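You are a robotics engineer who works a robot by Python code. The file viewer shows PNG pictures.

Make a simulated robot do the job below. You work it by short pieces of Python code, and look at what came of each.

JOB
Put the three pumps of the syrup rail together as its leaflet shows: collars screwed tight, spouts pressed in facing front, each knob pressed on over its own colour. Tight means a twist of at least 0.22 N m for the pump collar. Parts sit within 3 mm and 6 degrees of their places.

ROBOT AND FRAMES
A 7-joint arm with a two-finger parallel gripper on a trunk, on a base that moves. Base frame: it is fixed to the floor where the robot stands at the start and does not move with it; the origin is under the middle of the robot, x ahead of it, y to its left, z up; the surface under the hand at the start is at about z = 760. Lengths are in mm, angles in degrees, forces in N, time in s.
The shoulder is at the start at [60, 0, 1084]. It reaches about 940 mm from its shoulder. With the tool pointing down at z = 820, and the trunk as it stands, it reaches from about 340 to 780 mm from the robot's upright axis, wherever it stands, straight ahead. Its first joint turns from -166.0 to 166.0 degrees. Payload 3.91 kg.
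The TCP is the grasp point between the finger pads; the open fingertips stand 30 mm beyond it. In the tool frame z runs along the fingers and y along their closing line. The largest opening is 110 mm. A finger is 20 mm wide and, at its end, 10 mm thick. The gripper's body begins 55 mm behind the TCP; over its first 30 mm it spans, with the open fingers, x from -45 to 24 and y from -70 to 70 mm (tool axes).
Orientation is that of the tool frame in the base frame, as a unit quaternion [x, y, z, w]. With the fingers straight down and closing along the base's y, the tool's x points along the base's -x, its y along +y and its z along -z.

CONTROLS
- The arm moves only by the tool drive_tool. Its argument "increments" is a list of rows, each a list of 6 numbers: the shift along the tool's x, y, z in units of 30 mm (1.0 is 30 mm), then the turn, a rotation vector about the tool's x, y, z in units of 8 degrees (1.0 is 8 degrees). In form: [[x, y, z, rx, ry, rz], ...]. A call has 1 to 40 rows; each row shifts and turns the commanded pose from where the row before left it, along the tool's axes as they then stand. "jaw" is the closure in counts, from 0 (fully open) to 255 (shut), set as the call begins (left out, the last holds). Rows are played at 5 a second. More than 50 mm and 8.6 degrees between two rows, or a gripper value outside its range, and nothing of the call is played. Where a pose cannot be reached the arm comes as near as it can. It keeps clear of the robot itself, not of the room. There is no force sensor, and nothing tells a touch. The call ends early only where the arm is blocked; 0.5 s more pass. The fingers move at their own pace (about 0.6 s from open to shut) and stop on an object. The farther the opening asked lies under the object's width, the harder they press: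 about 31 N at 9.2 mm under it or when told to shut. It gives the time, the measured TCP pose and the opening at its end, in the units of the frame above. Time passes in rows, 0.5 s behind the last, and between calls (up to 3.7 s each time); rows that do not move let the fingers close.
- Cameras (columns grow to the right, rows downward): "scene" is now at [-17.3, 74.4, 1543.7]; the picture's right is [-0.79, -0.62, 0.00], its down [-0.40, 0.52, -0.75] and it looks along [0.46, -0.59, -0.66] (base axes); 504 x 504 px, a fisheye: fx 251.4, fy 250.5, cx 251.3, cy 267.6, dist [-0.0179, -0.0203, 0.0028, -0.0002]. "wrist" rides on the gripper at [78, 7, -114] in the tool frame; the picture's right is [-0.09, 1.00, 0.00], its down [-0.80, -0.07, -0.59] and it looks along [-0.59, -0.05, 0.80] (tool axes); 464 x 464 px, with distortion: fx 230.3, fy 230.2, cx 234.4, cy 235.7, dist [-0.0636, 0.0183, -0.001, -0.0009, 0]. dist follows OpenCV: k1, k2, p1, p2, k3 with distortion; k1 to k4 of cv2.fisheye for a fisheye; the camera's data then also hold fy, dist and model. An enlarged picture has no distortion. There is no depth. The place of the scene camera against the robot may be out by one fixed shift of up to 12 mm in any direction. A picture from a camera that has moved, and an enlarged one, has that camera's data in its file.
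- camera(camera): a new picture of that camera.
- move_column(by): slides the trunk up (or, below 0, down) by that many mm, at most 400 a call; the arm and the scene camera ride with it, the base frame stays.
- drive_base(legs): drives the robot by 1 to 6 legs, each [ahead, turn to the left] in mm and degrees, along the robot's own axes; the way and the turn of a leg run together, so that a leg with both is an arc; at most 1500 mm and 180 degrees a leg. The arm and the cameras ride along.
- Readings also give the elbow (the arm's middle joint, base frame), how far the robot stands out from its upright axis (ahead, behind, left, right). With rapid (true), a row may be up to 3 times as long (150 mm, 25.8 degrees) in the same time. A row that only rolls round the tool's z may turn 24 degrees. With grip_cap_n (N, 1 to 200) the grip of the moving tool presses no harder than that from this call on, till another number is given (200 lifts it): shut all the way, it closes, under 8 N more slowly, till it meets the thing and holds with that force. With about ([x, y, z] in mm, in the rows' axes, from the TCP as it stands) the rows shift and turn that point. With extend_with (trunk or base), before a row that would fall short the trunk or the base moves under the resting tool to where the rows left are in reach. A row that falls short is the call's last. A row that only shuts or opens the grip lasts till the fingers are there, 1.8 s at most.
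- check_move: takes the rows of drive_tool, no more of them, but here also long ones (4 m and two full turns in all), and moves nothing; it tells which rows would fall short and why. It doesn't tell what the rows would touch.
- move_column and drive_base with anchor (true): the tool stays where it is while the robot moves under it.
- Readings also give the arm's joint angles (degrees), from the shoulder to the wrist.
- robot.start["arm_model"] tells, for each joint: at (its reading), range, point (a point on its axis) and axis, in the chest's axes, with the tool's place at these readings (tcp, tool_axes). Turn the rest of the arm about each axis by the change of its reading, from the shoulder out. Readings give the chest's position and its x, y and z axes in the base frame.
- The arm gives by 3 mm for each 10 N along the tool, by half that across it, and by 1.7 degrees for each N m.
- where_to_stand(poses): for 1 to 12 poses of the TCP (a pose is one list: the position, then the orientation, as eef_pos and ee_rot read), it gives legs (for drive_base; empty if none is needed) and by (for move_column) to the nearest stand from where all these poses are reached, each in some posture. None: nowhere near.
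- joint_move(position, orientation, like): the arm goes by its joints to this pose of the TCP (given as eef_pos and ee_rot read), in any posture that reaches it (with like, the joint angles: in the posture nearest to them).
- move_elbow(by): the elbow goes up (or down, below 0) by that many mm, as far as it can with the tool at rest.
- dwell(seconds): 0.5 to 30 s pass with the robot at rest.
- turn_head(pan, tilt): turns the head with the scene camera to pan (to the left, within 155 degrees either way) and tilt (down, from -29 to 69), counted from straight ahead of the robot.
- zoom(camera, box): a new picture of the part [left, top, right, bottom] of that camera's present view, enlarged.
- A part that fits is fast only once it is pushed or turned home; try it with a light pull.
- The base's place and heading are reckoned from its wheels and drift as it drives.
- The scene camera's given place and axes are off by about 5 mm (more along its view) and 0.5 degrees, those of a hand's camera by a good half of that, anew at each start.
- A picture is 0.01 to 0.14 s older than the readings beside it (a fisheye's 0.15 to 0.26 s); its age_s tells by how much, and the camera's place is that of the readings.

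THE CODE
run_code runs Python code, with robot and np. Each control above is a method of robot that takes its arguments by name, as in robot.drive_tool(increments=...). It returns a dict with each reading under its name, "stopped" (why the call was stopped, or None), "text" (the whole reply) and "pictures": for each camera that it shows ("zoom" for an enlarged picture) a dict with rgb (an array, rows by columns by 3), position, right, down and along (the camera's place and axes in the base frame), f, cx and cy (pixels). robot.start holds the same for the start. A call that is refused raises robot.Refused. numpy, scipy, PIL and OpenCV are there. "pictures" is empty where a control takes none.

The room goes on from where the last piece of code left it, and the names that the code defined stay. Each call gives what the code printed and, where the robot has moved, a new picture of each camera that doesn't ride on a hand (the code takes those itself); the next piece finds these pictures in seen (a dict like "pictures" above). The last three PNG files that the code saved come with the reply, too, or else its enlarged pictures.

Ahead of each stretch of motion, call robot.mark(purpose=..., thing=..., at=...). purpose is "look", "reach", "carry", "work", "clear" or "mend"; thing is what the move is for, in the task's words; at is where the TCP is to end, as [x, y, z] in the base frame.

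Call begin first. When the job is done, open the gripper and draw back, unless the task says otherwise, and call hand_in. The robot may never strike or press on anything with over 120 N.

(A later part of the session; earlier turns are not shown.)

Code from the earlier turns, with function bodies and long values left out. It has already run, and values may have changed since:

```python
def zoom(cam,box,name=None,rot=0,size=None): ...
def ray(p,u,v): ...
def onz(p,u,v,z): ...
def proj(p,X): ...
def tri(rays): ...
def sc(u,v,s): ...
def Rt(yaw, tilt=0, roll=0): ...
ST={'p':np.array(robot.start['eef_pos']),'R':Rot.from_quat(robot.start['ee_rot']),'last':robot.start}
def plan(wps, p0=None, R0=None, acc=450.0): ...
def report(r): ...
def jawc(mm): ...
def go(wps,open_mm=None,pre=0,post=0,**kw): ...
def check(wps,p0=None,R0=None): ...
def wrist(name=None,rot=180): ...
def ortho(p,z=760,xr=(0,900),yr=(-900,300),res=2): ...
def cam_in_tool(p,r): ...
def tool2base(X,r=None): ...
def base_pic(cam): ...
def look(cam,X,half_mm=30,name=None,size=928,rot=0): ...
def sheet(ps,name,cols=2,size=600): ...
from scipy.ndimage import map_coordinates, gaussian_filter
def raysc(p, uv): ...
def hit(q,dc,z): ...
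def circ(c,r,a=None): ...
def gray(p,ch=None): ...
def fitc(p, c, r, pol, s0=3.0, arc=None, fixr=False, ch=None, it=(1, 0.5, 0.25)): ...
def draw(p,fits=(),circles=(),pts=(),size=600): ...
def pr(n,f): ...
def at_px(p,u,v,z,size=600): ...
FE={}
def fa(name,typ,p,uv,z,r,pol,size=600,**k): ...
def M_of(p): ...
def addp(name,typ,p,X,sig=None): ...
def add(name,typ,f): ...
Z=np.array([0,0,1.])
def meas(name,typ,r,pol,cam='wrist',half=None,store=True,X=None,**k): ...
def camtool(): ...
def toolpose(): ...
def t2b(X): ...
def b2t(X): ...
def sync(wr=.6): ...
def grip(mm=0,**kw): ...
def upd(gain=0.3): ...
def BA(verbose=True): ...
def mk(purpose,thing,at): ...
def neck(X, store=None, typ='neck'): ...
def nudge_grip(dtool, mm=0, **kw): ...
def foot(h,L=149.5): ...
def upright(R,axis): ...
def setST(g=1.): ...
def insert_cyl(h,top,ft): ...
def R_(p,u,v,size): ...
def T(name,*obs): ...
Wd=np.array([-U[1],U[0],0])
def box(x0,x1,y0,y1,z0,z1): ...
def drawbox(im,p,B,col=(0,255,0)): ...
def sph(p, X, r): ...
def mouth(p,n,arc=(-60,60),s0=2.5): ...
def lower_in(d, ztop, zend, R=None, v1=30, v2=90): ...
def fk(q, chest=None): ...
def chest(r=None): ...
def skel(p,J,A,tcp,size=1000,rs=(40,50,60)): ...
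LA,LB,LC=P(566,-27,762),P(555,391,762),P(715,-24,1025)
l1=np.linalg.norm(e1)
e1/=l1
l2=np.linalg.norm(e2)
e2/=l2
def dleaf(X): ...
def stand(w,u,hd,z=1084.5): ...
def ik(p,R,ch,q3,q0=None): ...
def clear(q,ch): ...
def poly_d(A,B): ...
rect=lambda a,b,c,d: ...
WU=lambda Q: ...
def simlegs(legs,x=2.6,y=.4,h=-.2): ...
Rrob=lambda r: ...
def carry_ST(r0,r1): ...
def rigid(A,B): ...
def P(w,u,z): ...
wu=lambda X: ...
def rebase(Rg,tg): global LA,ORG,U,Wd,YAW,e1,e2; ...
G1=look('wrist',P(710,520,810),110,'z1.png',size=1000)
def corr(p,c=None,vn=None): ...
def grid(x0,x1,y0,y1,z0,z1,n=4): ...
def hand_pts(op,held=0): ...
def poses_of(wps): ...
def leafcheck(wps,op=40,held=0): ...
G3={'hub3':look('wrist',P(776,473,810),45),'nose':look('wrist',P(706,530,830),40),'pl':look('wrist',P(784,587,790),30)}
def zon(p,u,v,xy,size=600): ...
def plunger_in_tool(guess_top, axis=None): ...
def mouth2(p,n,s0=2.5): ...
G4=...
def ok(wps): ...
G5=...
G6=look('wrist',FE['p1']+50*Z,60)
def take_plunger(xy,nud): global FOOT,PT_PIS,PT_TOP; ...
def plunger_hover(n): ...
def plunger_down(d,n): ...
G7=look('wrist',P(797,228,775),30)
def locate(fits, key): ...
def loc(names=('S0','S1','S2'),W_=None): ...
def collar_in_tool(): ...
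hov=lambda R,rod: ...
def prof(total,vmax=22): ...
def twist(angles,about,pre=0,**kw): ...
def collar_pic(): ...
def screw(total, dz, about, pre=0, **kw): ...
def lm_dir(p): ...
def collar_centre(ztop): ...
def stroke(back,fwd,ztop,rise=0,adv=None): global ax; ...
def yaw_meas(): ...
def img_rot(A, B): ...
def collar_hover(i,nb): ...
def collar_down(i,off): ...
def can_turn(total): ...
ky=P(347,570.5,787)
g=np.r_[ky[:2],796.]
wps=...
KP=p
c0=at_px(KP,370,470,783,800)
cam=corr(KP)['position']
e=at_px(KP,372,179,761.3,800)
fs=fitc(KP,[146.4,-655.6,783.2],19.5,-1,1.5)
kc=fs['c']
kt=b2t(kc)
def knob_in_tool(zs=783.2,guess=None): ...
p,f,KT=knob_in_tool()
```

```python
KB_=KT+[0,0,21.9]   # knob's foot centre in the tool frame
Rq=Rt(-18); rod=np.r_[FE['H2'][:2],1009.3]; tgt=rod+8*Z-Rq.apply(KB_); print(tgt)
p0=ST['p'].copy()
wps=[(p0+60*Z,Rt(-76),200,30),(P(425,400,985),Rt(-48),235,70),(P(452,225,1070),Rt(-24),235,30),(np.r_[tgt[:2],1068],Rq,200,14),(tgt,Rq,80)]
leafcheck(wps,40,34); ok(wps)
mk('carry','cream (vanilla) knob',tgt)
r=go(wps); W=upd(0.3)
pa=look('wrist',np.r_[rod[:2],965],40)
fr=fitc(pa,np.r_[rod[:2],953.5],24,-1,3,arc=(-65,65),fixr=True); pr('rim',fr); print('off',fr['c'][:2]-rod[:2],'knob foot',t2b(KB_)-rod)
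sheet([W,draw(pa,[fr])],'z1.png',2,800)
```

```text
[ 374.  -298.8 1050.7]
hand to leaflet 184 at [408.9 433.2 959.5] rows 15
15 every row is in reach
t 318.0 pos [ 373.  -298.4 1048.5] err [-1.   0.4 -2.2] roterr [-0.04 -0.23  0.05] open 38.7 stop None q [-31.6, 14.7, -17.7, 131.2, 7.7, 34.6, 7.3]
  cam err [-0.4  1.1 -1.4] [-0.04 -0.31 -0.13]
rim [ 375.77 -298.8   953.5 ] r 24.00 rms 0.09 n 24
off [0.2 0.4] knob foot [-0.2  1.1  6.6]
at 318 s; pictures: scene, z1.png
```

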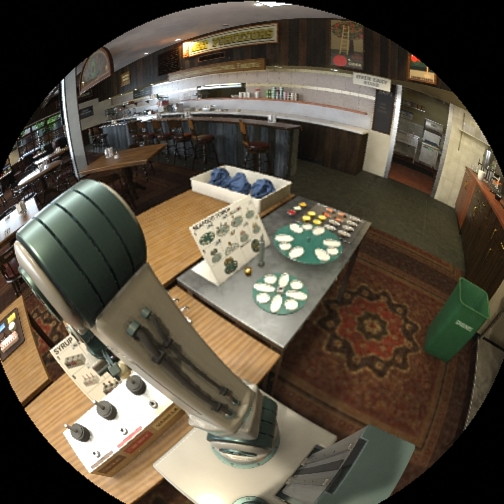

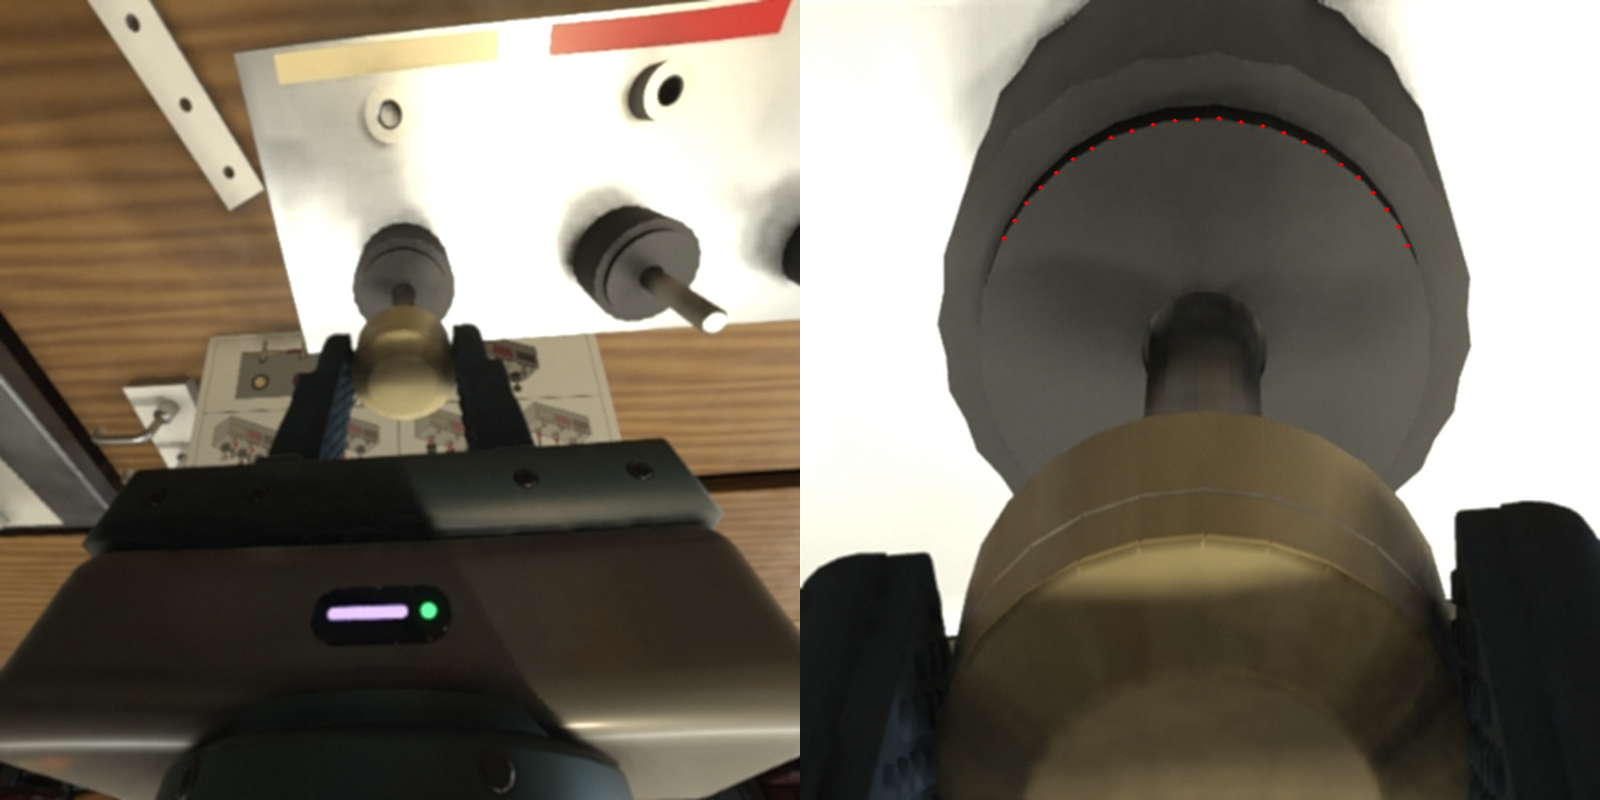

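```python
ps=look('wrist',FE['S2'],14); f2=fitc(ps,FE['S2'],12,0,2,arc=(100,260)) if 0 else None
ps=look('wrist',FE['S1'],14); f1=fitc(ps,FE['S1'],6.2,1,3); pr('S1',f1); print(f1['c']-FE['S1'])
pr1=look('wrist',FE['R1'],14)
sc=look('scene',rod-10*Z,30)
sheet([draw(ps,[f1]),draw(pr1,circles=[(FE['R1'],4.3)]),draw(sc,circles=[(rod,5.7),(rod-55.8*Z,24),(t2b(KB_),19.5)])],'z1.png',3,600)
```

```text
S1 [ 340.58 -145.34  926.57] r 6.20 rms 0.01 n 72
[0.6 0.  0. ]
at 318 s; pictures: z1.png
```

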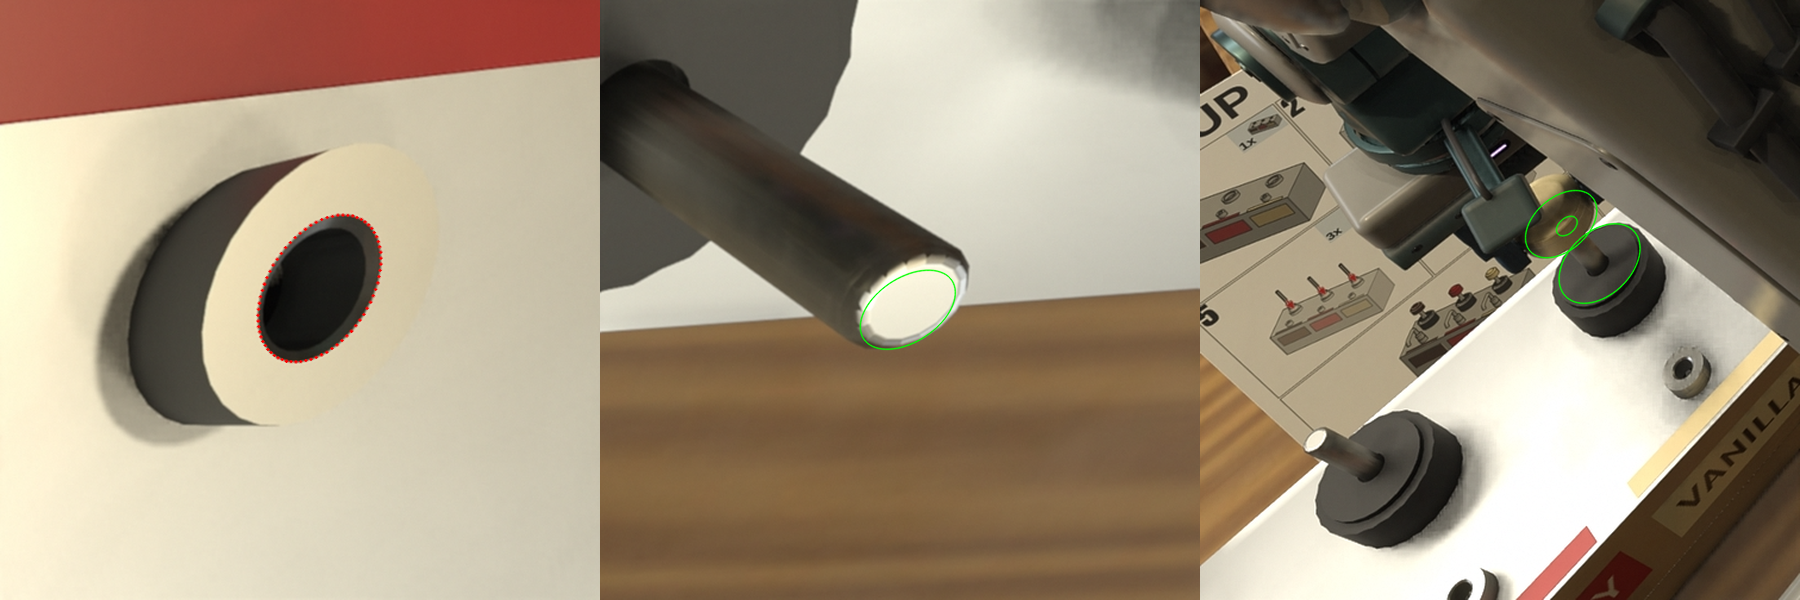

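```python
d=np.array([0.9,-0.9,0]); zt=1009.3+KB_[2]   # TCP height when the foot is level with the rod's top
ST['p'][2]=.5*(toolpose()[0][2]+ST['last']['eef_pos'][2]); p0=ST['p'].copy()
at=lambda z:np.r_[(p0+d)[:2],z]
mk('work','cream (vanilla) knob',at(zt-14))
c0=collar_pic()
r=go([(at(zt+3),None,30),(at(zt-4),None,20),(at(zt-19),None,25)]); W=upd(0); c1=collar_pic()
print('depth',zt-toolpose()[0][2],zt-r['eef_pos'][2])
sheet([c0,c1],'z1.png',2,700)
```

```text
t 319.3 pos [ 372.9 -300.2 1030.3] err [-1.8 -0.7  6.6] roterr [ 0.09 -0.16 -0.18] open 38.7 stop None q [-30.0, 17.6, -16.5, 131.8, 9.7, 31.5, 5.3]
  cam err [-0.7 -0.3  6.9] [ 0.14 -0.23 -0.13]
depth 12.078881371504849 12.405804148252628
at 319 s; pictures: scene, z1.png
```

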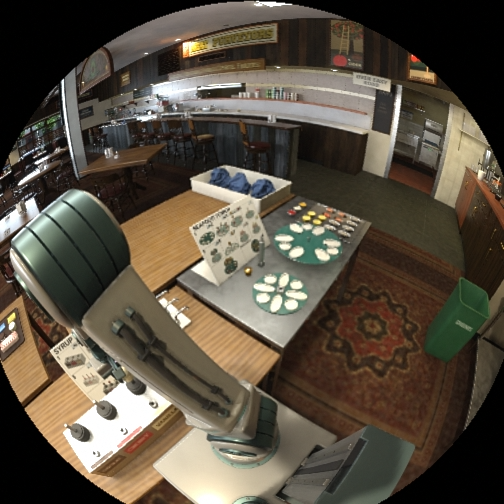

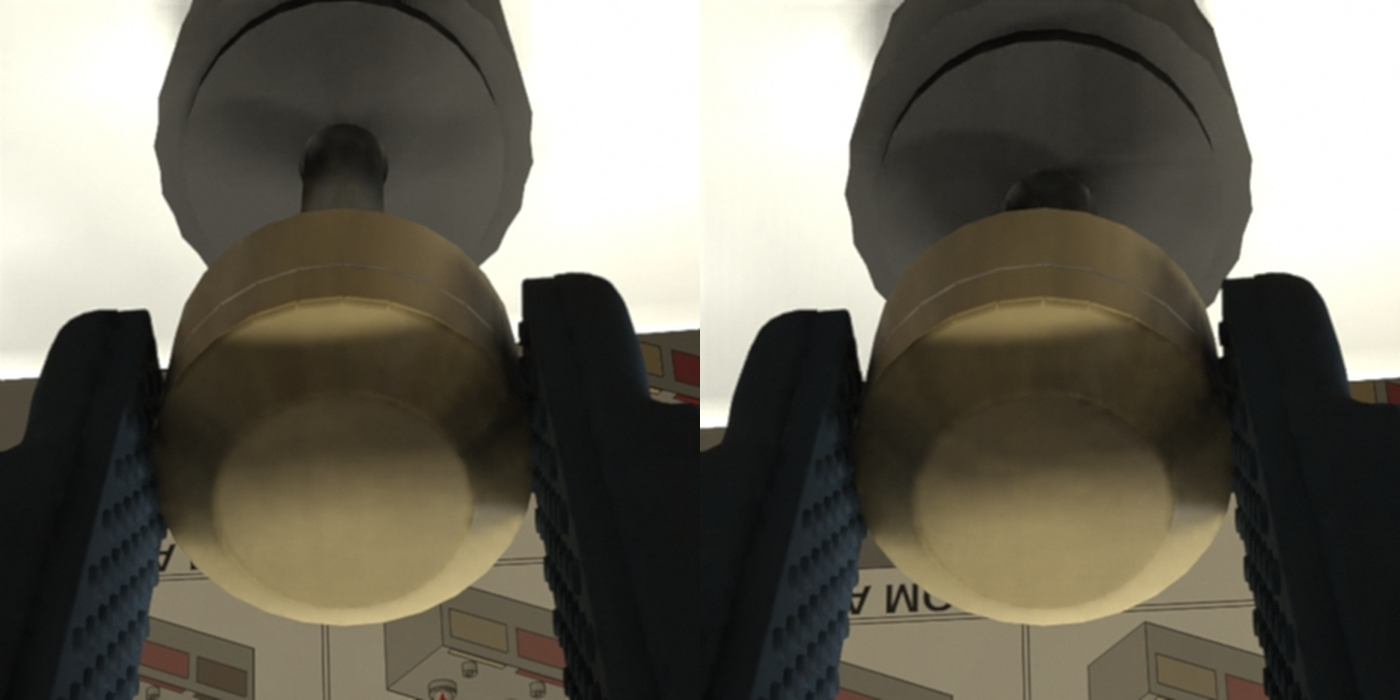

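```python
ims=[]
for nm in ['S2','S1']:
    ps=look('wrist',FE[nm],15); ims.append(draw(ps,circles=[(FE[nm],6.2),(FE[nm],12)]))
sheet(ims,'z1.png',2,600)
```

```text
at 319 s; pictures: z1.png
```

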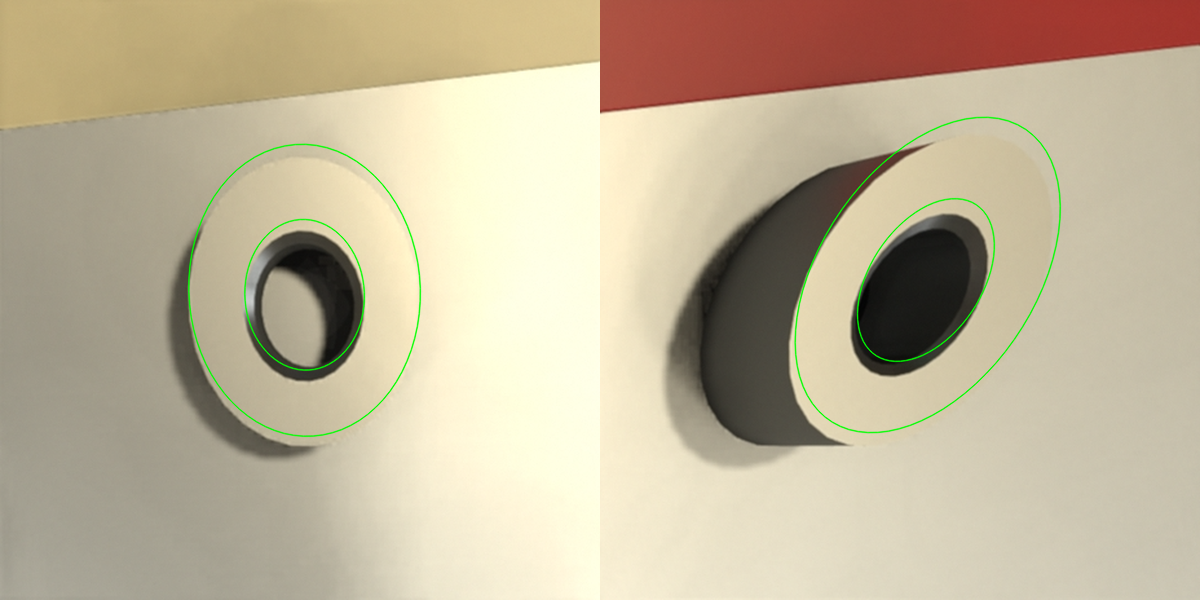

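```python
loc(); za=toolpose()[0]; print('TCP',za,'depth',zt-za[2])
mk('work','cream (vanilla) knob',ST['p']-4*Z)
r=go([(ST['p']-4*Z,None,15)]); W=upd(0); c2=collar_pic()
loc(); zb=toolpose()[0]; print('TCP',zb,'depth',zt-zb[2],'force',(zb[2]-ST['p'][2])/.3)
sheet([c1,c2],'z1.png',2,700)
```

```text
S1 off [ 1.  -0.6] rms 0.02 n 72;  S2 off [ 0.8 -0.5] rms 0.01 n 63;
loc [0.07, -0.69, -0.52, 0.03, 0.03, -0.03] res mm [0.07, 0.04]
TCP [ 373.2 -299.3 1030.6] depth 12.112784253973814
t 320.1 pos [ 373.2 -300.  1030.2] err [-1.5 -0.5 10.5] roterr [ 0.04 -0.5  -0.05] open 38.7 stop None q [-30.1, 17.6, -16.5, 131.8, 9.7, 31.2, 5.3]
  cam err [ 0.  -0.2 12.6] [ 0.07 -0.42 -0.12]
  S1 off [1.8 0.4] rms 0.01 n 72;  S2 off [ 1.3 -0.7] rms 0.03 n 62;
loc [0.09, -2.08, 0.42, 0.01, 0.0, -0.03] res mm [0.07, 0.05]
TCP [ 373.4 -299.  1030.7] depth 12.01087390735006 force 36.63042030883314
at 320 s; pictures: scene, z1.png
```

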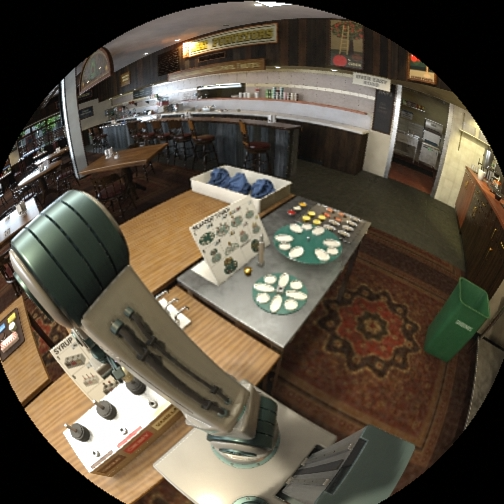

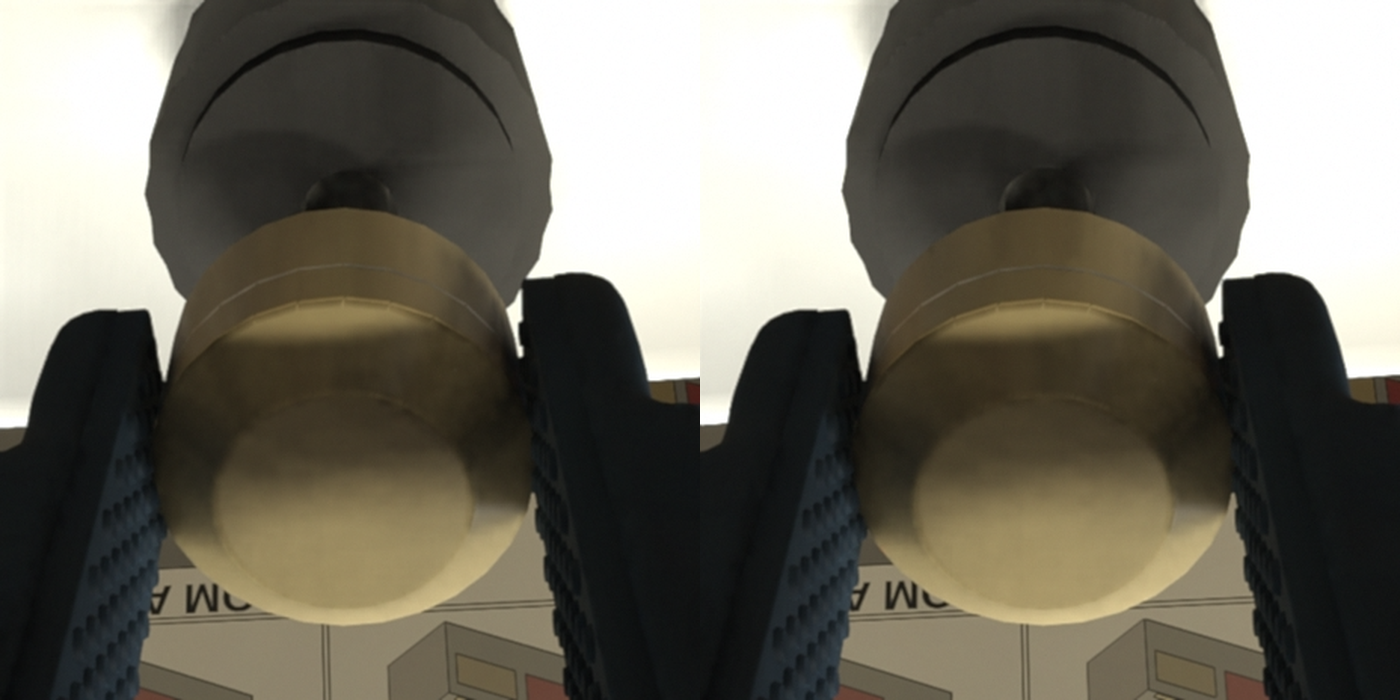

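```python
mk('work','cream (vanilla) knob',np.r_[ST['p'][:2],zb[2]+7])
r=go([(np.r_[ST['p'][:2],zb[2]],None,60)])
r=go([(ST['p']+7*Z,None,20)],pre=1,jaw=255,grip_cap_n=3); W=upd(0); c3=collar_pic()
loc(); zc=toolpose()[0]; print('TCP',zc,'rise',zc[2]-zb[2])
sheet([c2,c3],'z1.png',2,700)
```

```text
t 320.8 pos [ 372.5 -299.1 1031.7] err [-2.2  0.4  1. ] roterr [-0.04 -0.26 -0.18] open 38.7 stop None q [-30.2, 17.1, -16.6, 131.9, 9.3, 31.7, 5.7]
t 321.8 pos [ 374.1 -299.2 1038.4] err [-0.6  0.3  0.7] roterr [ 0.09 -0.16 -0.18] open 39.7 stop None q [-30.6, 16.2, -16.9, 131.6, 8.6, 33.0, 6.4]
  cam err [-0.7  0.2  1.1] [-0.04 -0.15 -0.08]
  S1 off [ 0.2 -0.9] rms 0.01 n 72;  S2 off [ 0.3 -0.4] rms 0.01 n 62;
loc [0.25, 0.07, -0.74, 0.02, 0.03, -0.0] res mm [0.05, 0.03]
TCP [ 373.7 -298.8 1039.4] rise 8.726819410412645
at 322 s; pictures: scene, z1.png
```

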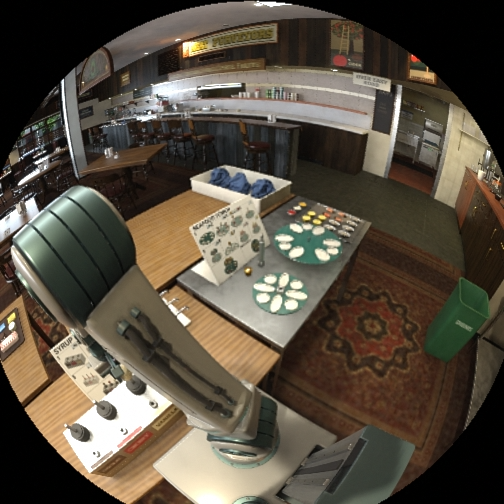

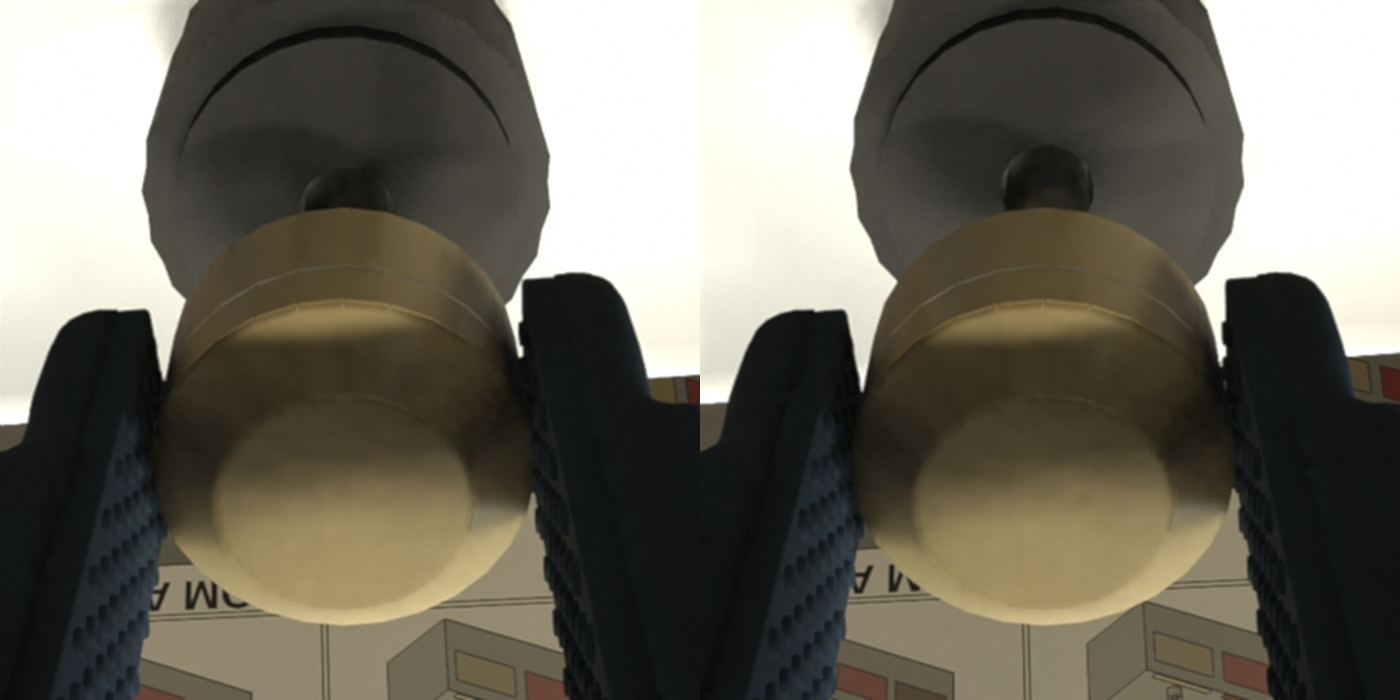

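```python
def warp_rod(p,c,z0=953.5,z1=1000,r=5.7,N=500):
    q=corr(p); a0=np.arctan2(*(q['position']-c)[[1,0]]); a=a0+np.radians(np.linspace(-80,80,200)); zs=np.linspace(z1,z0,N)
    X=np.array([[ [c[0]+r*np.cos(t),c[1]+r*np.sin(t),z] for t in a] for z in zs]).reshape(-1,3); u=proj(q,X)
    im=np.stack([map_coordinates(p['rgb'][...,k].astype(float),[u[:,1],u[:,0]],order=1) for k in range(3)],-1).reshape(N,200,3); return im
pb=look('wrist',np.r_[rod[:2],962],14); sc2=look('scene',np.r_[rod[:2],975],20)
def boost(p,g=2.2):
    q=dict(p); q['rgb']=(255*(p['rgb']/255.)**(1/g)).astype(np.uint8); return q
sheet([boost(pb),boost(sc2,1.6),boost(pa)],'z1.png',3,620)
for nm in ['G1','G2','G3','G4','G5','G6','G7']:
    v=globals()[nm]; print(nm, list(v.keys())[:14] if isinstance(v,dict) else type(v))
```

```text
G1 ['position', 'right', 'down', 'along', 'f', 'cx', 'cy', 'age_s', 'rgb', 'cam', 't', 'tp', 'tR', 'cp']
G2 ['position', 'right', 'down', 'along', 'f', 'cx', 'cy', 'age_s', 'rgb', 'cam', 't', 'tp', 'tR', 'cp']
G3 ['hub3', 'nose', 'pl']
G4 ['p2', 'sp1', 'sp2', 'sp3']
G5 ['p2', 'sp1', 'sp2', 'sp3']
G6 ['position', 'right', 'down', 'along', 'f', 'cx', 'cy', 'age_s', 'rgb', 'cam', 't', 'tp', 'tR', 'cp']
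G7 ['position', 'right', 'down', 'along', 'f', 'cx', 'cy', 'age_s', 'rgb', 'cam', 't', 'tp', 'tR', 'cp']
at 322 s; pictures: z1.png
```

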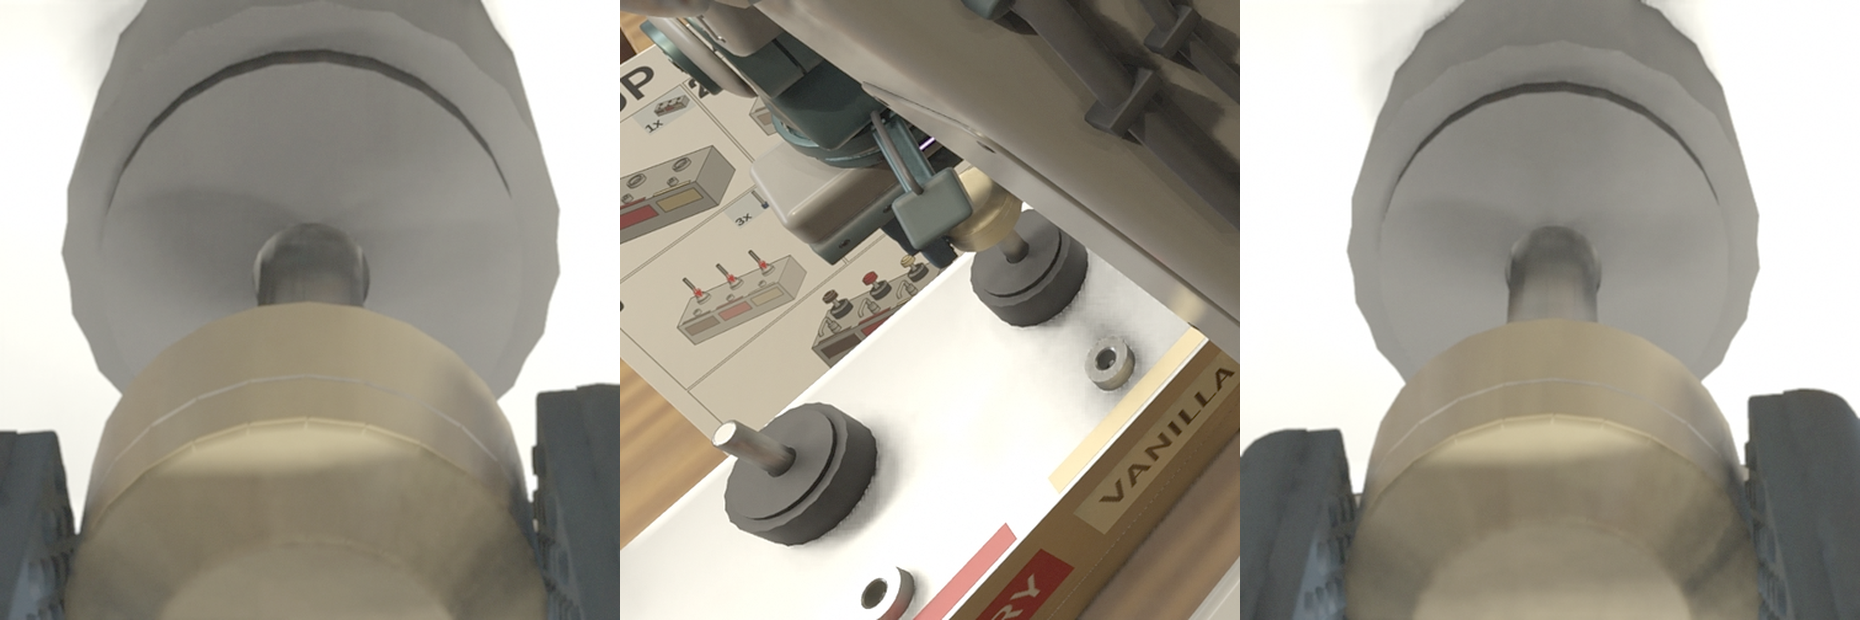

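```python
sheet([G3['pl'],G4['p2'],G5['p2'],G6,G7,G1],'z1.png',3,600)
```

```text
at 322 s; pictures: z1.png
```

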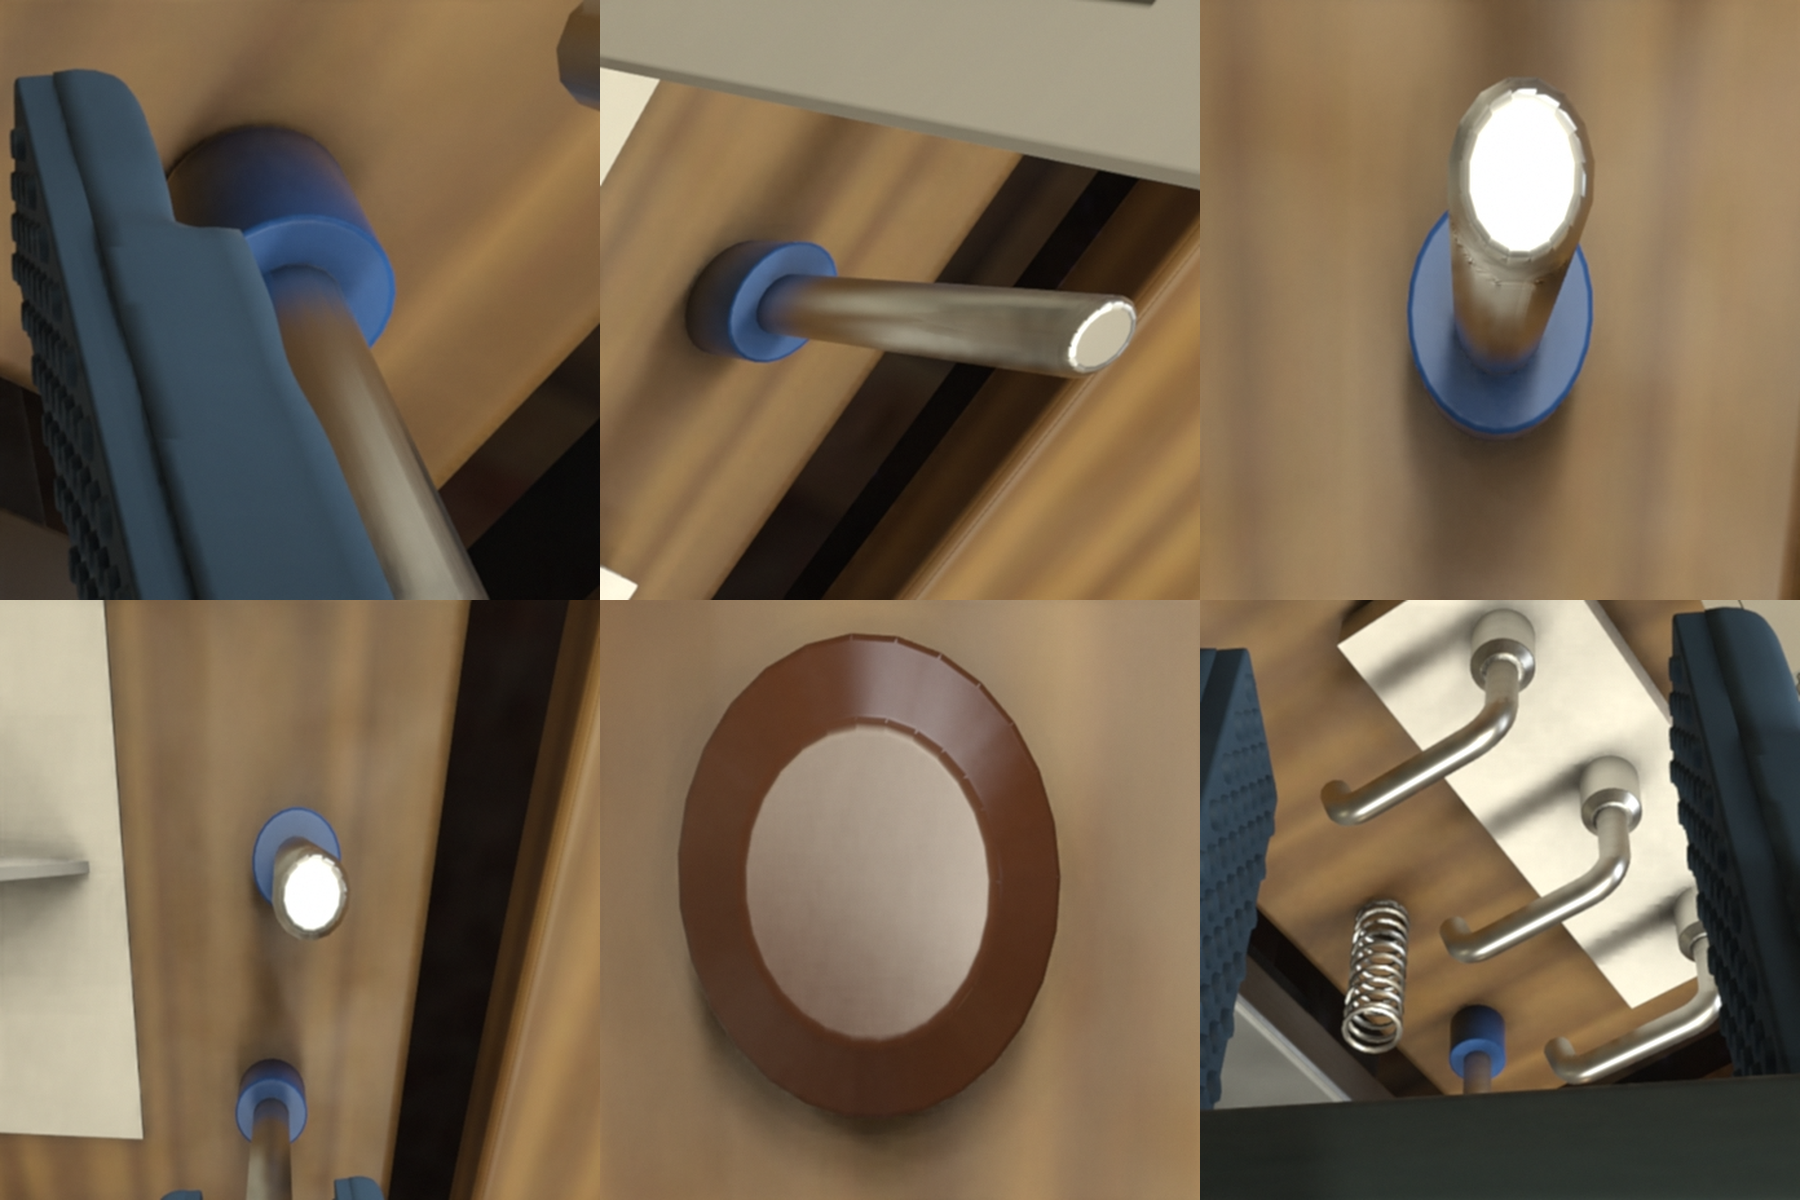

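```python
mk('work','cream (vanilla) knob',np.r_[ST['p'][:2],zb[2]+43])
r=go([(np.r_[ST['p'][:2],zb[2]+30],None,70),(np.r_[ST['p'][:2],zb[2]+43],None,30)]); W=upd(0); c4=collar_pic()
loc(); zd=toolpose()[0]; print('TCP',zd,'rise',zd[2]-zb[2])
sc2=look('scene',np.r_[rod[:2],1000],20)
sheet([c3,c4,boost(sc2,1.4)],'z1.png',3,620)
```

```text
t 323.4 pos [ 373.5 -299.3 1076.9] err [-1.2  0.2  3.2] roterr [ 0.13  0.06 -0.18] open 39.2 stop None q [-31.7, 11.5, -17.9, 129.6, 5.7, 39.3, 9.0]
  cam err [-0.2 -0.1  2.5] [-0.03 -0.13 -0.04]
  S1 off [ 0.4 -0.7] rms 0.01 n 72;  S2 off [ 0.4 -0.6] rms 0.01 n 64;
loc [0.35, -0.37, -0.32, 0.02, 0.02, -0.0] res mm [0.03, 0.01]
TCP [ 374.2 -299.  1076.2] rise 45.50617320762308
at 323 s; pictures: scene, z1.png
```

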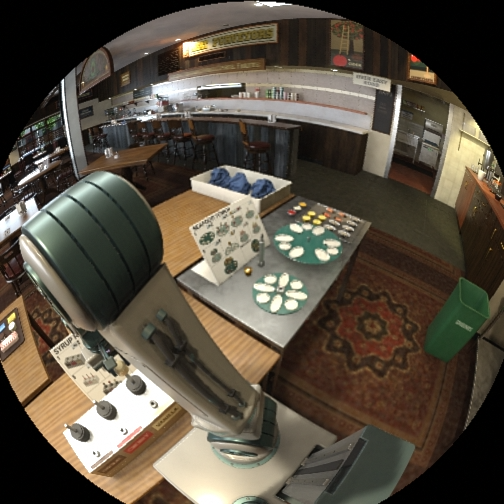

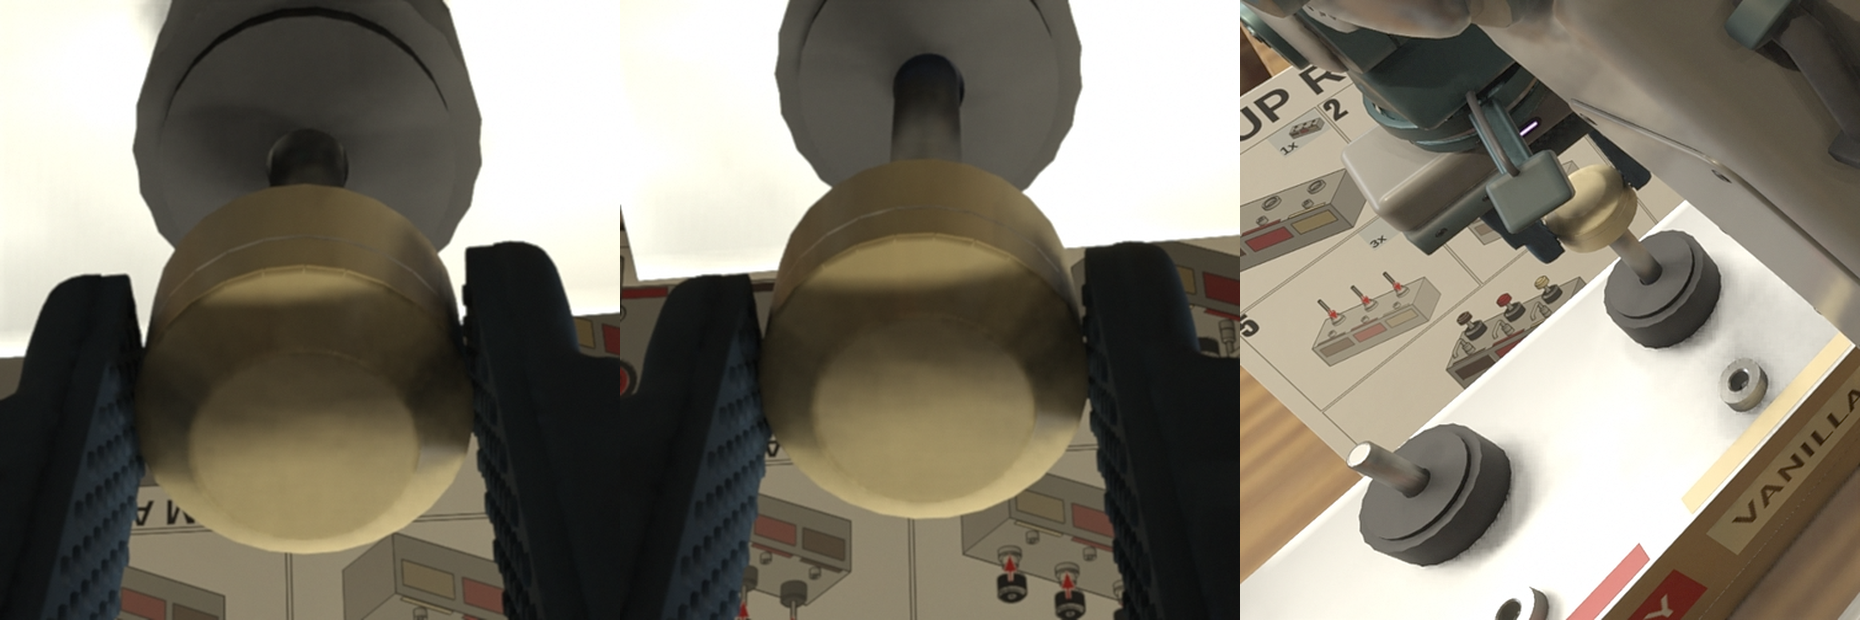

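```python
mk('work','cream (vanilla) knob',np.r_[ST['p'][:2],zb[2]+3])
r=go([(np.r_[ST['p'][:2],zb[2]+12],None,80),(np.r_[ST['p'][:2],zb[2]+3],None,30)])
mk('clear','cream (vanilla) knob',ST['p'])
r=grip(56,grip_cap_n=200); W=upd(0.3); loc()
X=np.r_[rod[:2],997.2+21.9]; p=look('wrist',X,32); f=fitc(p,X,19.5,-1,3,arc=(-60,60,130,230)); pr('shoulder',f); print(f['c']-X)
sheet([draw(p,[f]),W],'z1.png',2,700)
```

```text
t 324.7 pos [ 373.7 -298.1 1036.5] err [-1.   1.4  2.8] roterr [ 0.11 -0.05 -0.18] open 39.5 stop None q [-30.1, 16.6, -16.3, 131.5, 8.7, 32.6, 6.2]
t 325.3 pos [ 373.6 -298.3 1036.2] err [-1.1  1.2  2.5] roterr [ 0.11 -0.05 -0.18] open 56.4 stop None q [-30.0, 16.7, -16.3, 131.6, 8.8, 32.4, 6.1]
  cam err [0.1 0.7 2.3] [ 0.09 -0.21 -0.02]
  S1 off [0.9 0.1] rms 0.01 n 72;  S2 off [0.8 0.1] rms 0.01 n 62;
loc [-0.37, -0.59, -0.3, 0.02, 0.0, -0.02] res mm [0.02, 0.01]
shoulder [ 374.26 -299.   1019.1 ] r 19.67 rms 0.05 n 32
[-1.3  0.2  0. ]
at 325 s; pictures: scene, z1.png
```

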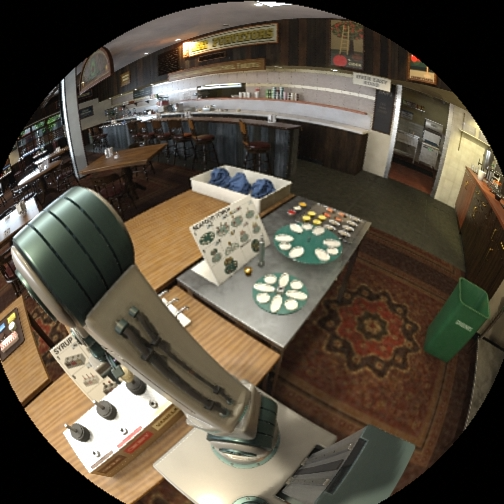

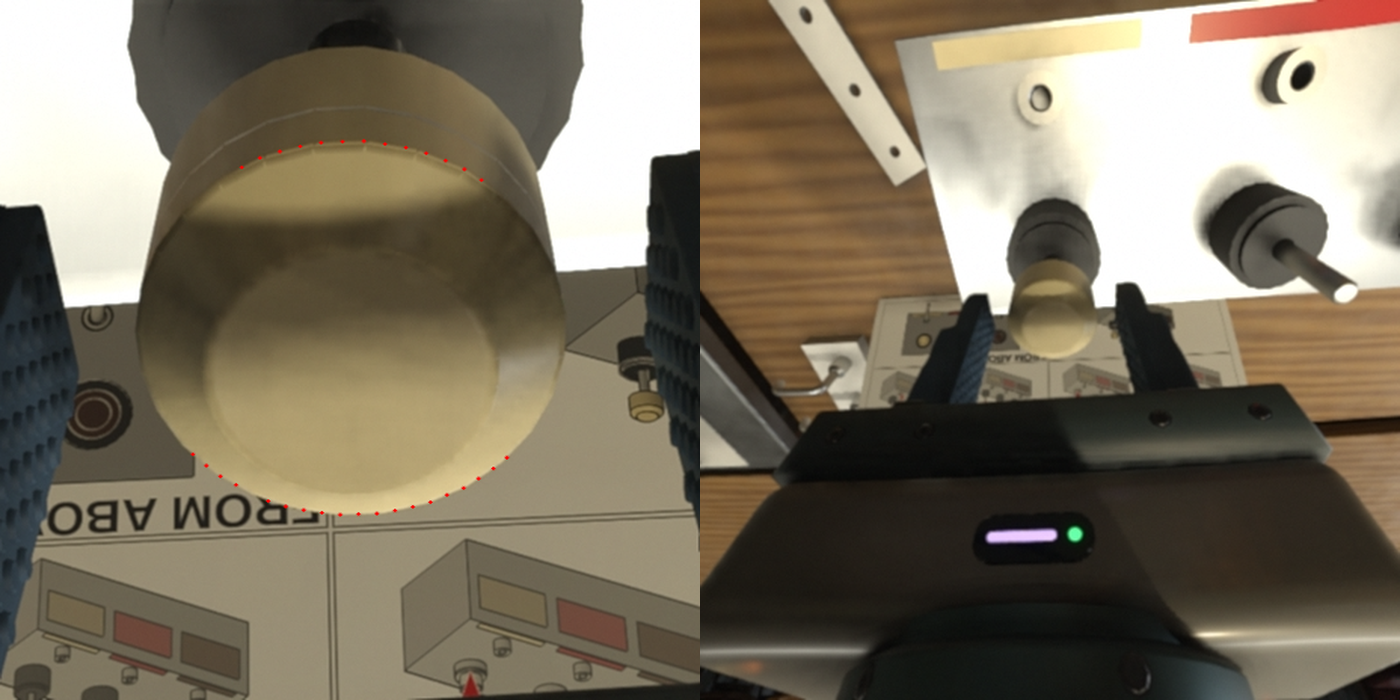

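```python
print(wu(LA),wu(LA+e1*l1),wu(LA+e2*l2),wu(LA+e1*l1+e2*l2))
print(wu(np.r_[ST['last']['robot x, y, heading'][:2],0]), ST['last']['stands out'])
for w in [120,140,160]:
    ch=stand(w,257,-19,1161.5)
    for tilt in [-10,-15,-20]:
        out=[]
        for u in [108,228]:
            R=Rt(-18.2,tilt); kc=P(792,u,772.5); tp=kc-R.apply([0,0,19])
            q,e=ik(tp,R,ch,0); out.append((np.round(q).astype(int).tolist(),round(e),np.round(clear(q,ch)).tolist(),round(dleaf(R.apply(hand_pts(60))+tp).min())))
        print(w,tilt,out)
```

```text
[566. -27. 762.] [555. 391. 762.] [ 715.   -23.1 1025. ] [ 704.   394.9 1025. ]
[ 40.7 257.4   0. ] [459.0, 252.0, 258.0, 258.0]
120 -10 [([-14, 79, 0, 52, 3, 58, 11], 0, [14.0, 72.0, 76.0, 45.0, 169.0], 43), ([-3, 76, 0, 59, 1, 55, 2], 0, [22.0, 75.0, 79.0, 48.0, 177.0], 46)]
120 -15 [([-13, 84, 0, 42, 3, 68, 11], 0, [12.0, 91.0, 95.0, 56.0, 145.0], 54), ([-3, 80, 0, 51, 1, 64, 2], 0, [22.0, 94.0, 98.0, 59.0, 155.0], 57)]
120 -20 [([-13, 91, 0, 27, 4, 81, 11], 0, [-2.0, 111.0, 114.0, 68.0, 119.0], 66), ([-3, 85, 0, 40, 1, 75, 2], 0, [15.0, 114.0, 117.0, 71.0, 130.0], 69)]
140 -10 [([-14, 76, 0, 60, 3, 54, 12], 0, [22.0, 72.0, 76.0, 45.0, 175.0], 43), ([-4, 73, 0, 66, 1, 51, 2], 0, [29.0, 75.0, 79.0, 48.0, 183.0], 46)]
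140 -15 [([-14, 80, 0, 52, 4, 63, 11], 0, [24.0, 91.0, 95.0, 56.0, 153.0], 54), ([-3, 77, 0, 59, 1, 59, 2], 0, [33.0, 94.0, 98.0, 59.0, 163.0], 57)]
140 -20 [([-13, 84, 0, 42, 4, 73, 11], 0, [19.0, 111.0, 114.0, 68.0, 128.0], 66), ([-3, 81, 0, 50, 1, 69, 2], 0, [31.0, 114.0, 117.0, 71.0, 140.0], 69)]
160 -10 [([-15, 73, 0, 67, 3, 50, 12], 0, [29.0, 72.0, 76.0, 45.0, 181.0], 43), ([-4, 71, 0, 72, 1, 47, 2], 0, [36.0, 75.0, 79.0, 48.0, 189.0], 46)]
160 -15 [([-14, 76, 0, 60, 4, 58, 11], 0, [34.0, 91.0, 95.0, 56.0, 161.0], 54), ([-4, 74, 0, 66, 1, 55, 2], 0, [42.0, 94.0, 98.0, 59.0, 170.0], 57)]
160 -20 [([-14, 80, 0, 52, 5, 67, 10], 0, [34.0, 111.0, 114.0, 68.0, 138.0], 66), ([-3, 77, 0, 59, 1, 64, 2], 0, [43.0, 114.0, 117.0, 71.0, 149.0], 69)]
at 325 s; pictures: none, as the robot has not moved
```

```python
allp=[]
def collect(n,v,d=0):
    if isinstance(v,dict):
        if 'rgb' in v and 'along' in v: allp.append((n,v)); return
        if d<2:
            for k_,x in list(v.items()):
                collect(n+'.'+str(k_),x,d+1)
    elif isinstance(v,(list,tuple)) and d<2 and len(v)<300:
        for i,x in enumerate(v): collect(n+'[%d]'%i,x,d+1)
for n,v in list(globals().items()):
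    if not n.startswith('_') and n!='allp': collect(n,v)
print(len(allp))
for n,v in allp:
    if np.array(v['along'])@Wd<-0.1 and v['f']<400: print(n,v.get('t'),wu(v['position']),np.round(v['along'],2),v['f'])
s=base_pic('scene'); p=zoom('scene',[130,330,330,504][0:2]+[304,504]) ; sheet([p],'z1.png',1,900)
```

```text
265
BASE.('wrist', 182.8) 182.8 [ 525.4 -135.5 1173.6] [-0.6 -0.  -0.8] 230.3
BASE.('wrist', 184.7) 184.7 [ 526.  -134.3 1119.4] [-0.6 -0.  -0.8] 230.3
BASE.('wrist', 186.5) 186.5 [ 526.6 -134.  1079.3] [-0.6 -0.  -0.8] 230.3
BASE.('wrist', 191.2) 191.2 [ 523.7 -139.2 1077.8] [-0.6 -0.1 -0.8] 230.3
BASE.('wrist', 191.7) 191.7 [ 523.7 -139.4 1077.8] [-0.6 -0.1 -0.8] 230.3
BASE.('wrist', 196.2) 196.2 [ 533.4 -113.7 1084.3] [-0.6  0.1 -0.8] 230.3
BASE.('wrist', 197.4) 197.4 [ 532.2 -114.3 1083.5] [-0.6  0.1 -0.8] 230.3
BASE.('wrist', 201.9) 201.9 [ 527.9 -133.2 1081.7] [-0.6 -0.  -0.8] 230.3
BASE.('wrist', 206.8) 206.8 [ 516.6 -153.  1081.6] [-0.6 -0.2 -0.8] 230.3
BASE.('wrist', 207.9) 207.9 [ 516.8 -153.2 1080.4] [-0.6 -0.2 -0.8] 230.3
BASE.('wrist', 212.2) 212.2 [ 526.  -134.2 1077.1] [-0.6 -0.  -0.8] 230.3
BASE.('wrist', 216.8) 216.8 [ 520.5 -148.5 1081.8] [-0.6 -0.1 -0.8] 230.3
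BASE.('wrist', 218.0) 218.0 [ 521.2 -146.7 1080.8] [-0.6 -0.1 -0.8] 230.3
BASE.('wrist', 222.2) 222.2 [ 528.3 -133.9 1077.4] [-0.6 -0.  -0.8] 230.3
BASE.('wrist', 223.2) None [ 530.1 -124.7 1078.8] [-0.6  0.  -0.8] 230.3
BASE.('wrist', 223.8) 223.8 [ 531.2 -123.8 1078.6] [-0.6  0.1 -0.8] 230.3
BASE.('wrist', 237.8) 237.8 [ 522.7   -5.8 1176.2] [-0.6 -0.1 -0.8] 230.3
BASE.('wrist', 240.3) 240.3 [ 523.6   -8.1 1081.9] [-0.6 -0.1 -0.8] 230.3
BASE.('wrist', 244.5) 244.5 [ 530.7   32.4 1078.7] [-0.6  0.2 -0.8] 230.3
BASE.('wrist', 249.3) 249.3 [ 525.7   -2.8 1083.5] [-0.6 -0.1 -0.8] 230.3
BASE.('wrist', 250.5) 250.5 [ 525.3   -2.9 1083.8] [-0.6 -0.1 -0.8] 230.3
BASE.('wrist', 254.7) 254.7 [ 531.7   33.  1079.9] [-0.6  0.2 -0.8] 230.3
BASE.('wrist', 259.4) 259.4 [ 532.8   34.4 1082.8] [-0.6  0.2 -0.8] 230.3
BASE.('wrist', 260.8) 260.8 [ 531.5   34.6 1082.6] [-0.6  0.2 -0.8] 230.3
BASE.('wrist', 265.0) 265.0 [ 530.8   40.6 1080.6] [-0.5  0.3 -0.8] 230.3
BASE.('wrist', 266.0) None [ 530.    48.4 1080.5] [-0.5  0.3 -0.8] 230.3
BASE.('wrist', 266.6) 266.6 [ 530.7   50.5 1078.8] [-0.5  0.3 -0.8] 230.3
BASE.('wrist', 280.3) 280.3 [ 528.8  139.8 1177.4] [-0.6  0.  -0.8] 230.3
BASE.('wrist', 282.8) 282.8 [ 526.3  140.8 1083.1] [-0.6  0.  -0.8] 230.3
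BASE.('wrist', 287.1) 287.1 [ 529.8  181.1 1079.4] [-0.5  0.3 -0.8] 230.3
BASE.('wrist', 292.1) 292.1 [ 529.1  146.8 1082.1] [-0.6  0.1 -0.8] 230.3
BASE.('wrist', 293.2) 293.2 [ 529.5  146.5 1082.2] [-0.6  0.1 -0.8] 230.3
BASE.('wrist', 297.4) 297.4 [ 528.8  180.8 1079.6] [-0.5  0.3 -0.8] 230.3
BASE.('wrist', 302.1) 302.1 [ 526.9  186.8 1083. ] [-0.5  0.3 -0.8] 230.3
BASE.('wrist', 303.2) 303.2 [ 527.6  187.  1084.5] [-0.5  0.3 -0.8] 230.3
BASE.('wrist', 307.4) 307.4 [ 527.3  189.8 1081.2] [-0.5  0.3 -0.8] 230.3
BASE.('wrist', 308.2) None [ 524.8  197.8 1080.7] [-0.4  0.4 -0.8] 230.3
BASE.('wrist', 308.8) 308.8 [ 523.8  198.8 1081.1] [-0.4  0.4 -0.8] 230.3
Wb None [ 530.1 -124.7 1078.8] [-0.6  0.  -0.8] 230.3
Wa 222.2 [ 528.3 -133.9 1077.4] [-0.6 -0.  -0.8] 230.3
Wc 223.8 [ 531.2 -123.8 1078.6] [-0.6  0.1 -0.8] 230.3
Wp 191.2 [ 523.7 -139.2 1077.8] [-0.6 -0.1 -0.8] 230.3
W_hi 308.8 [ 523.8  198.8 1081.1] [-0.4  0.4 -0.8] 230.3
at 325 s; pictures: z1.png
```

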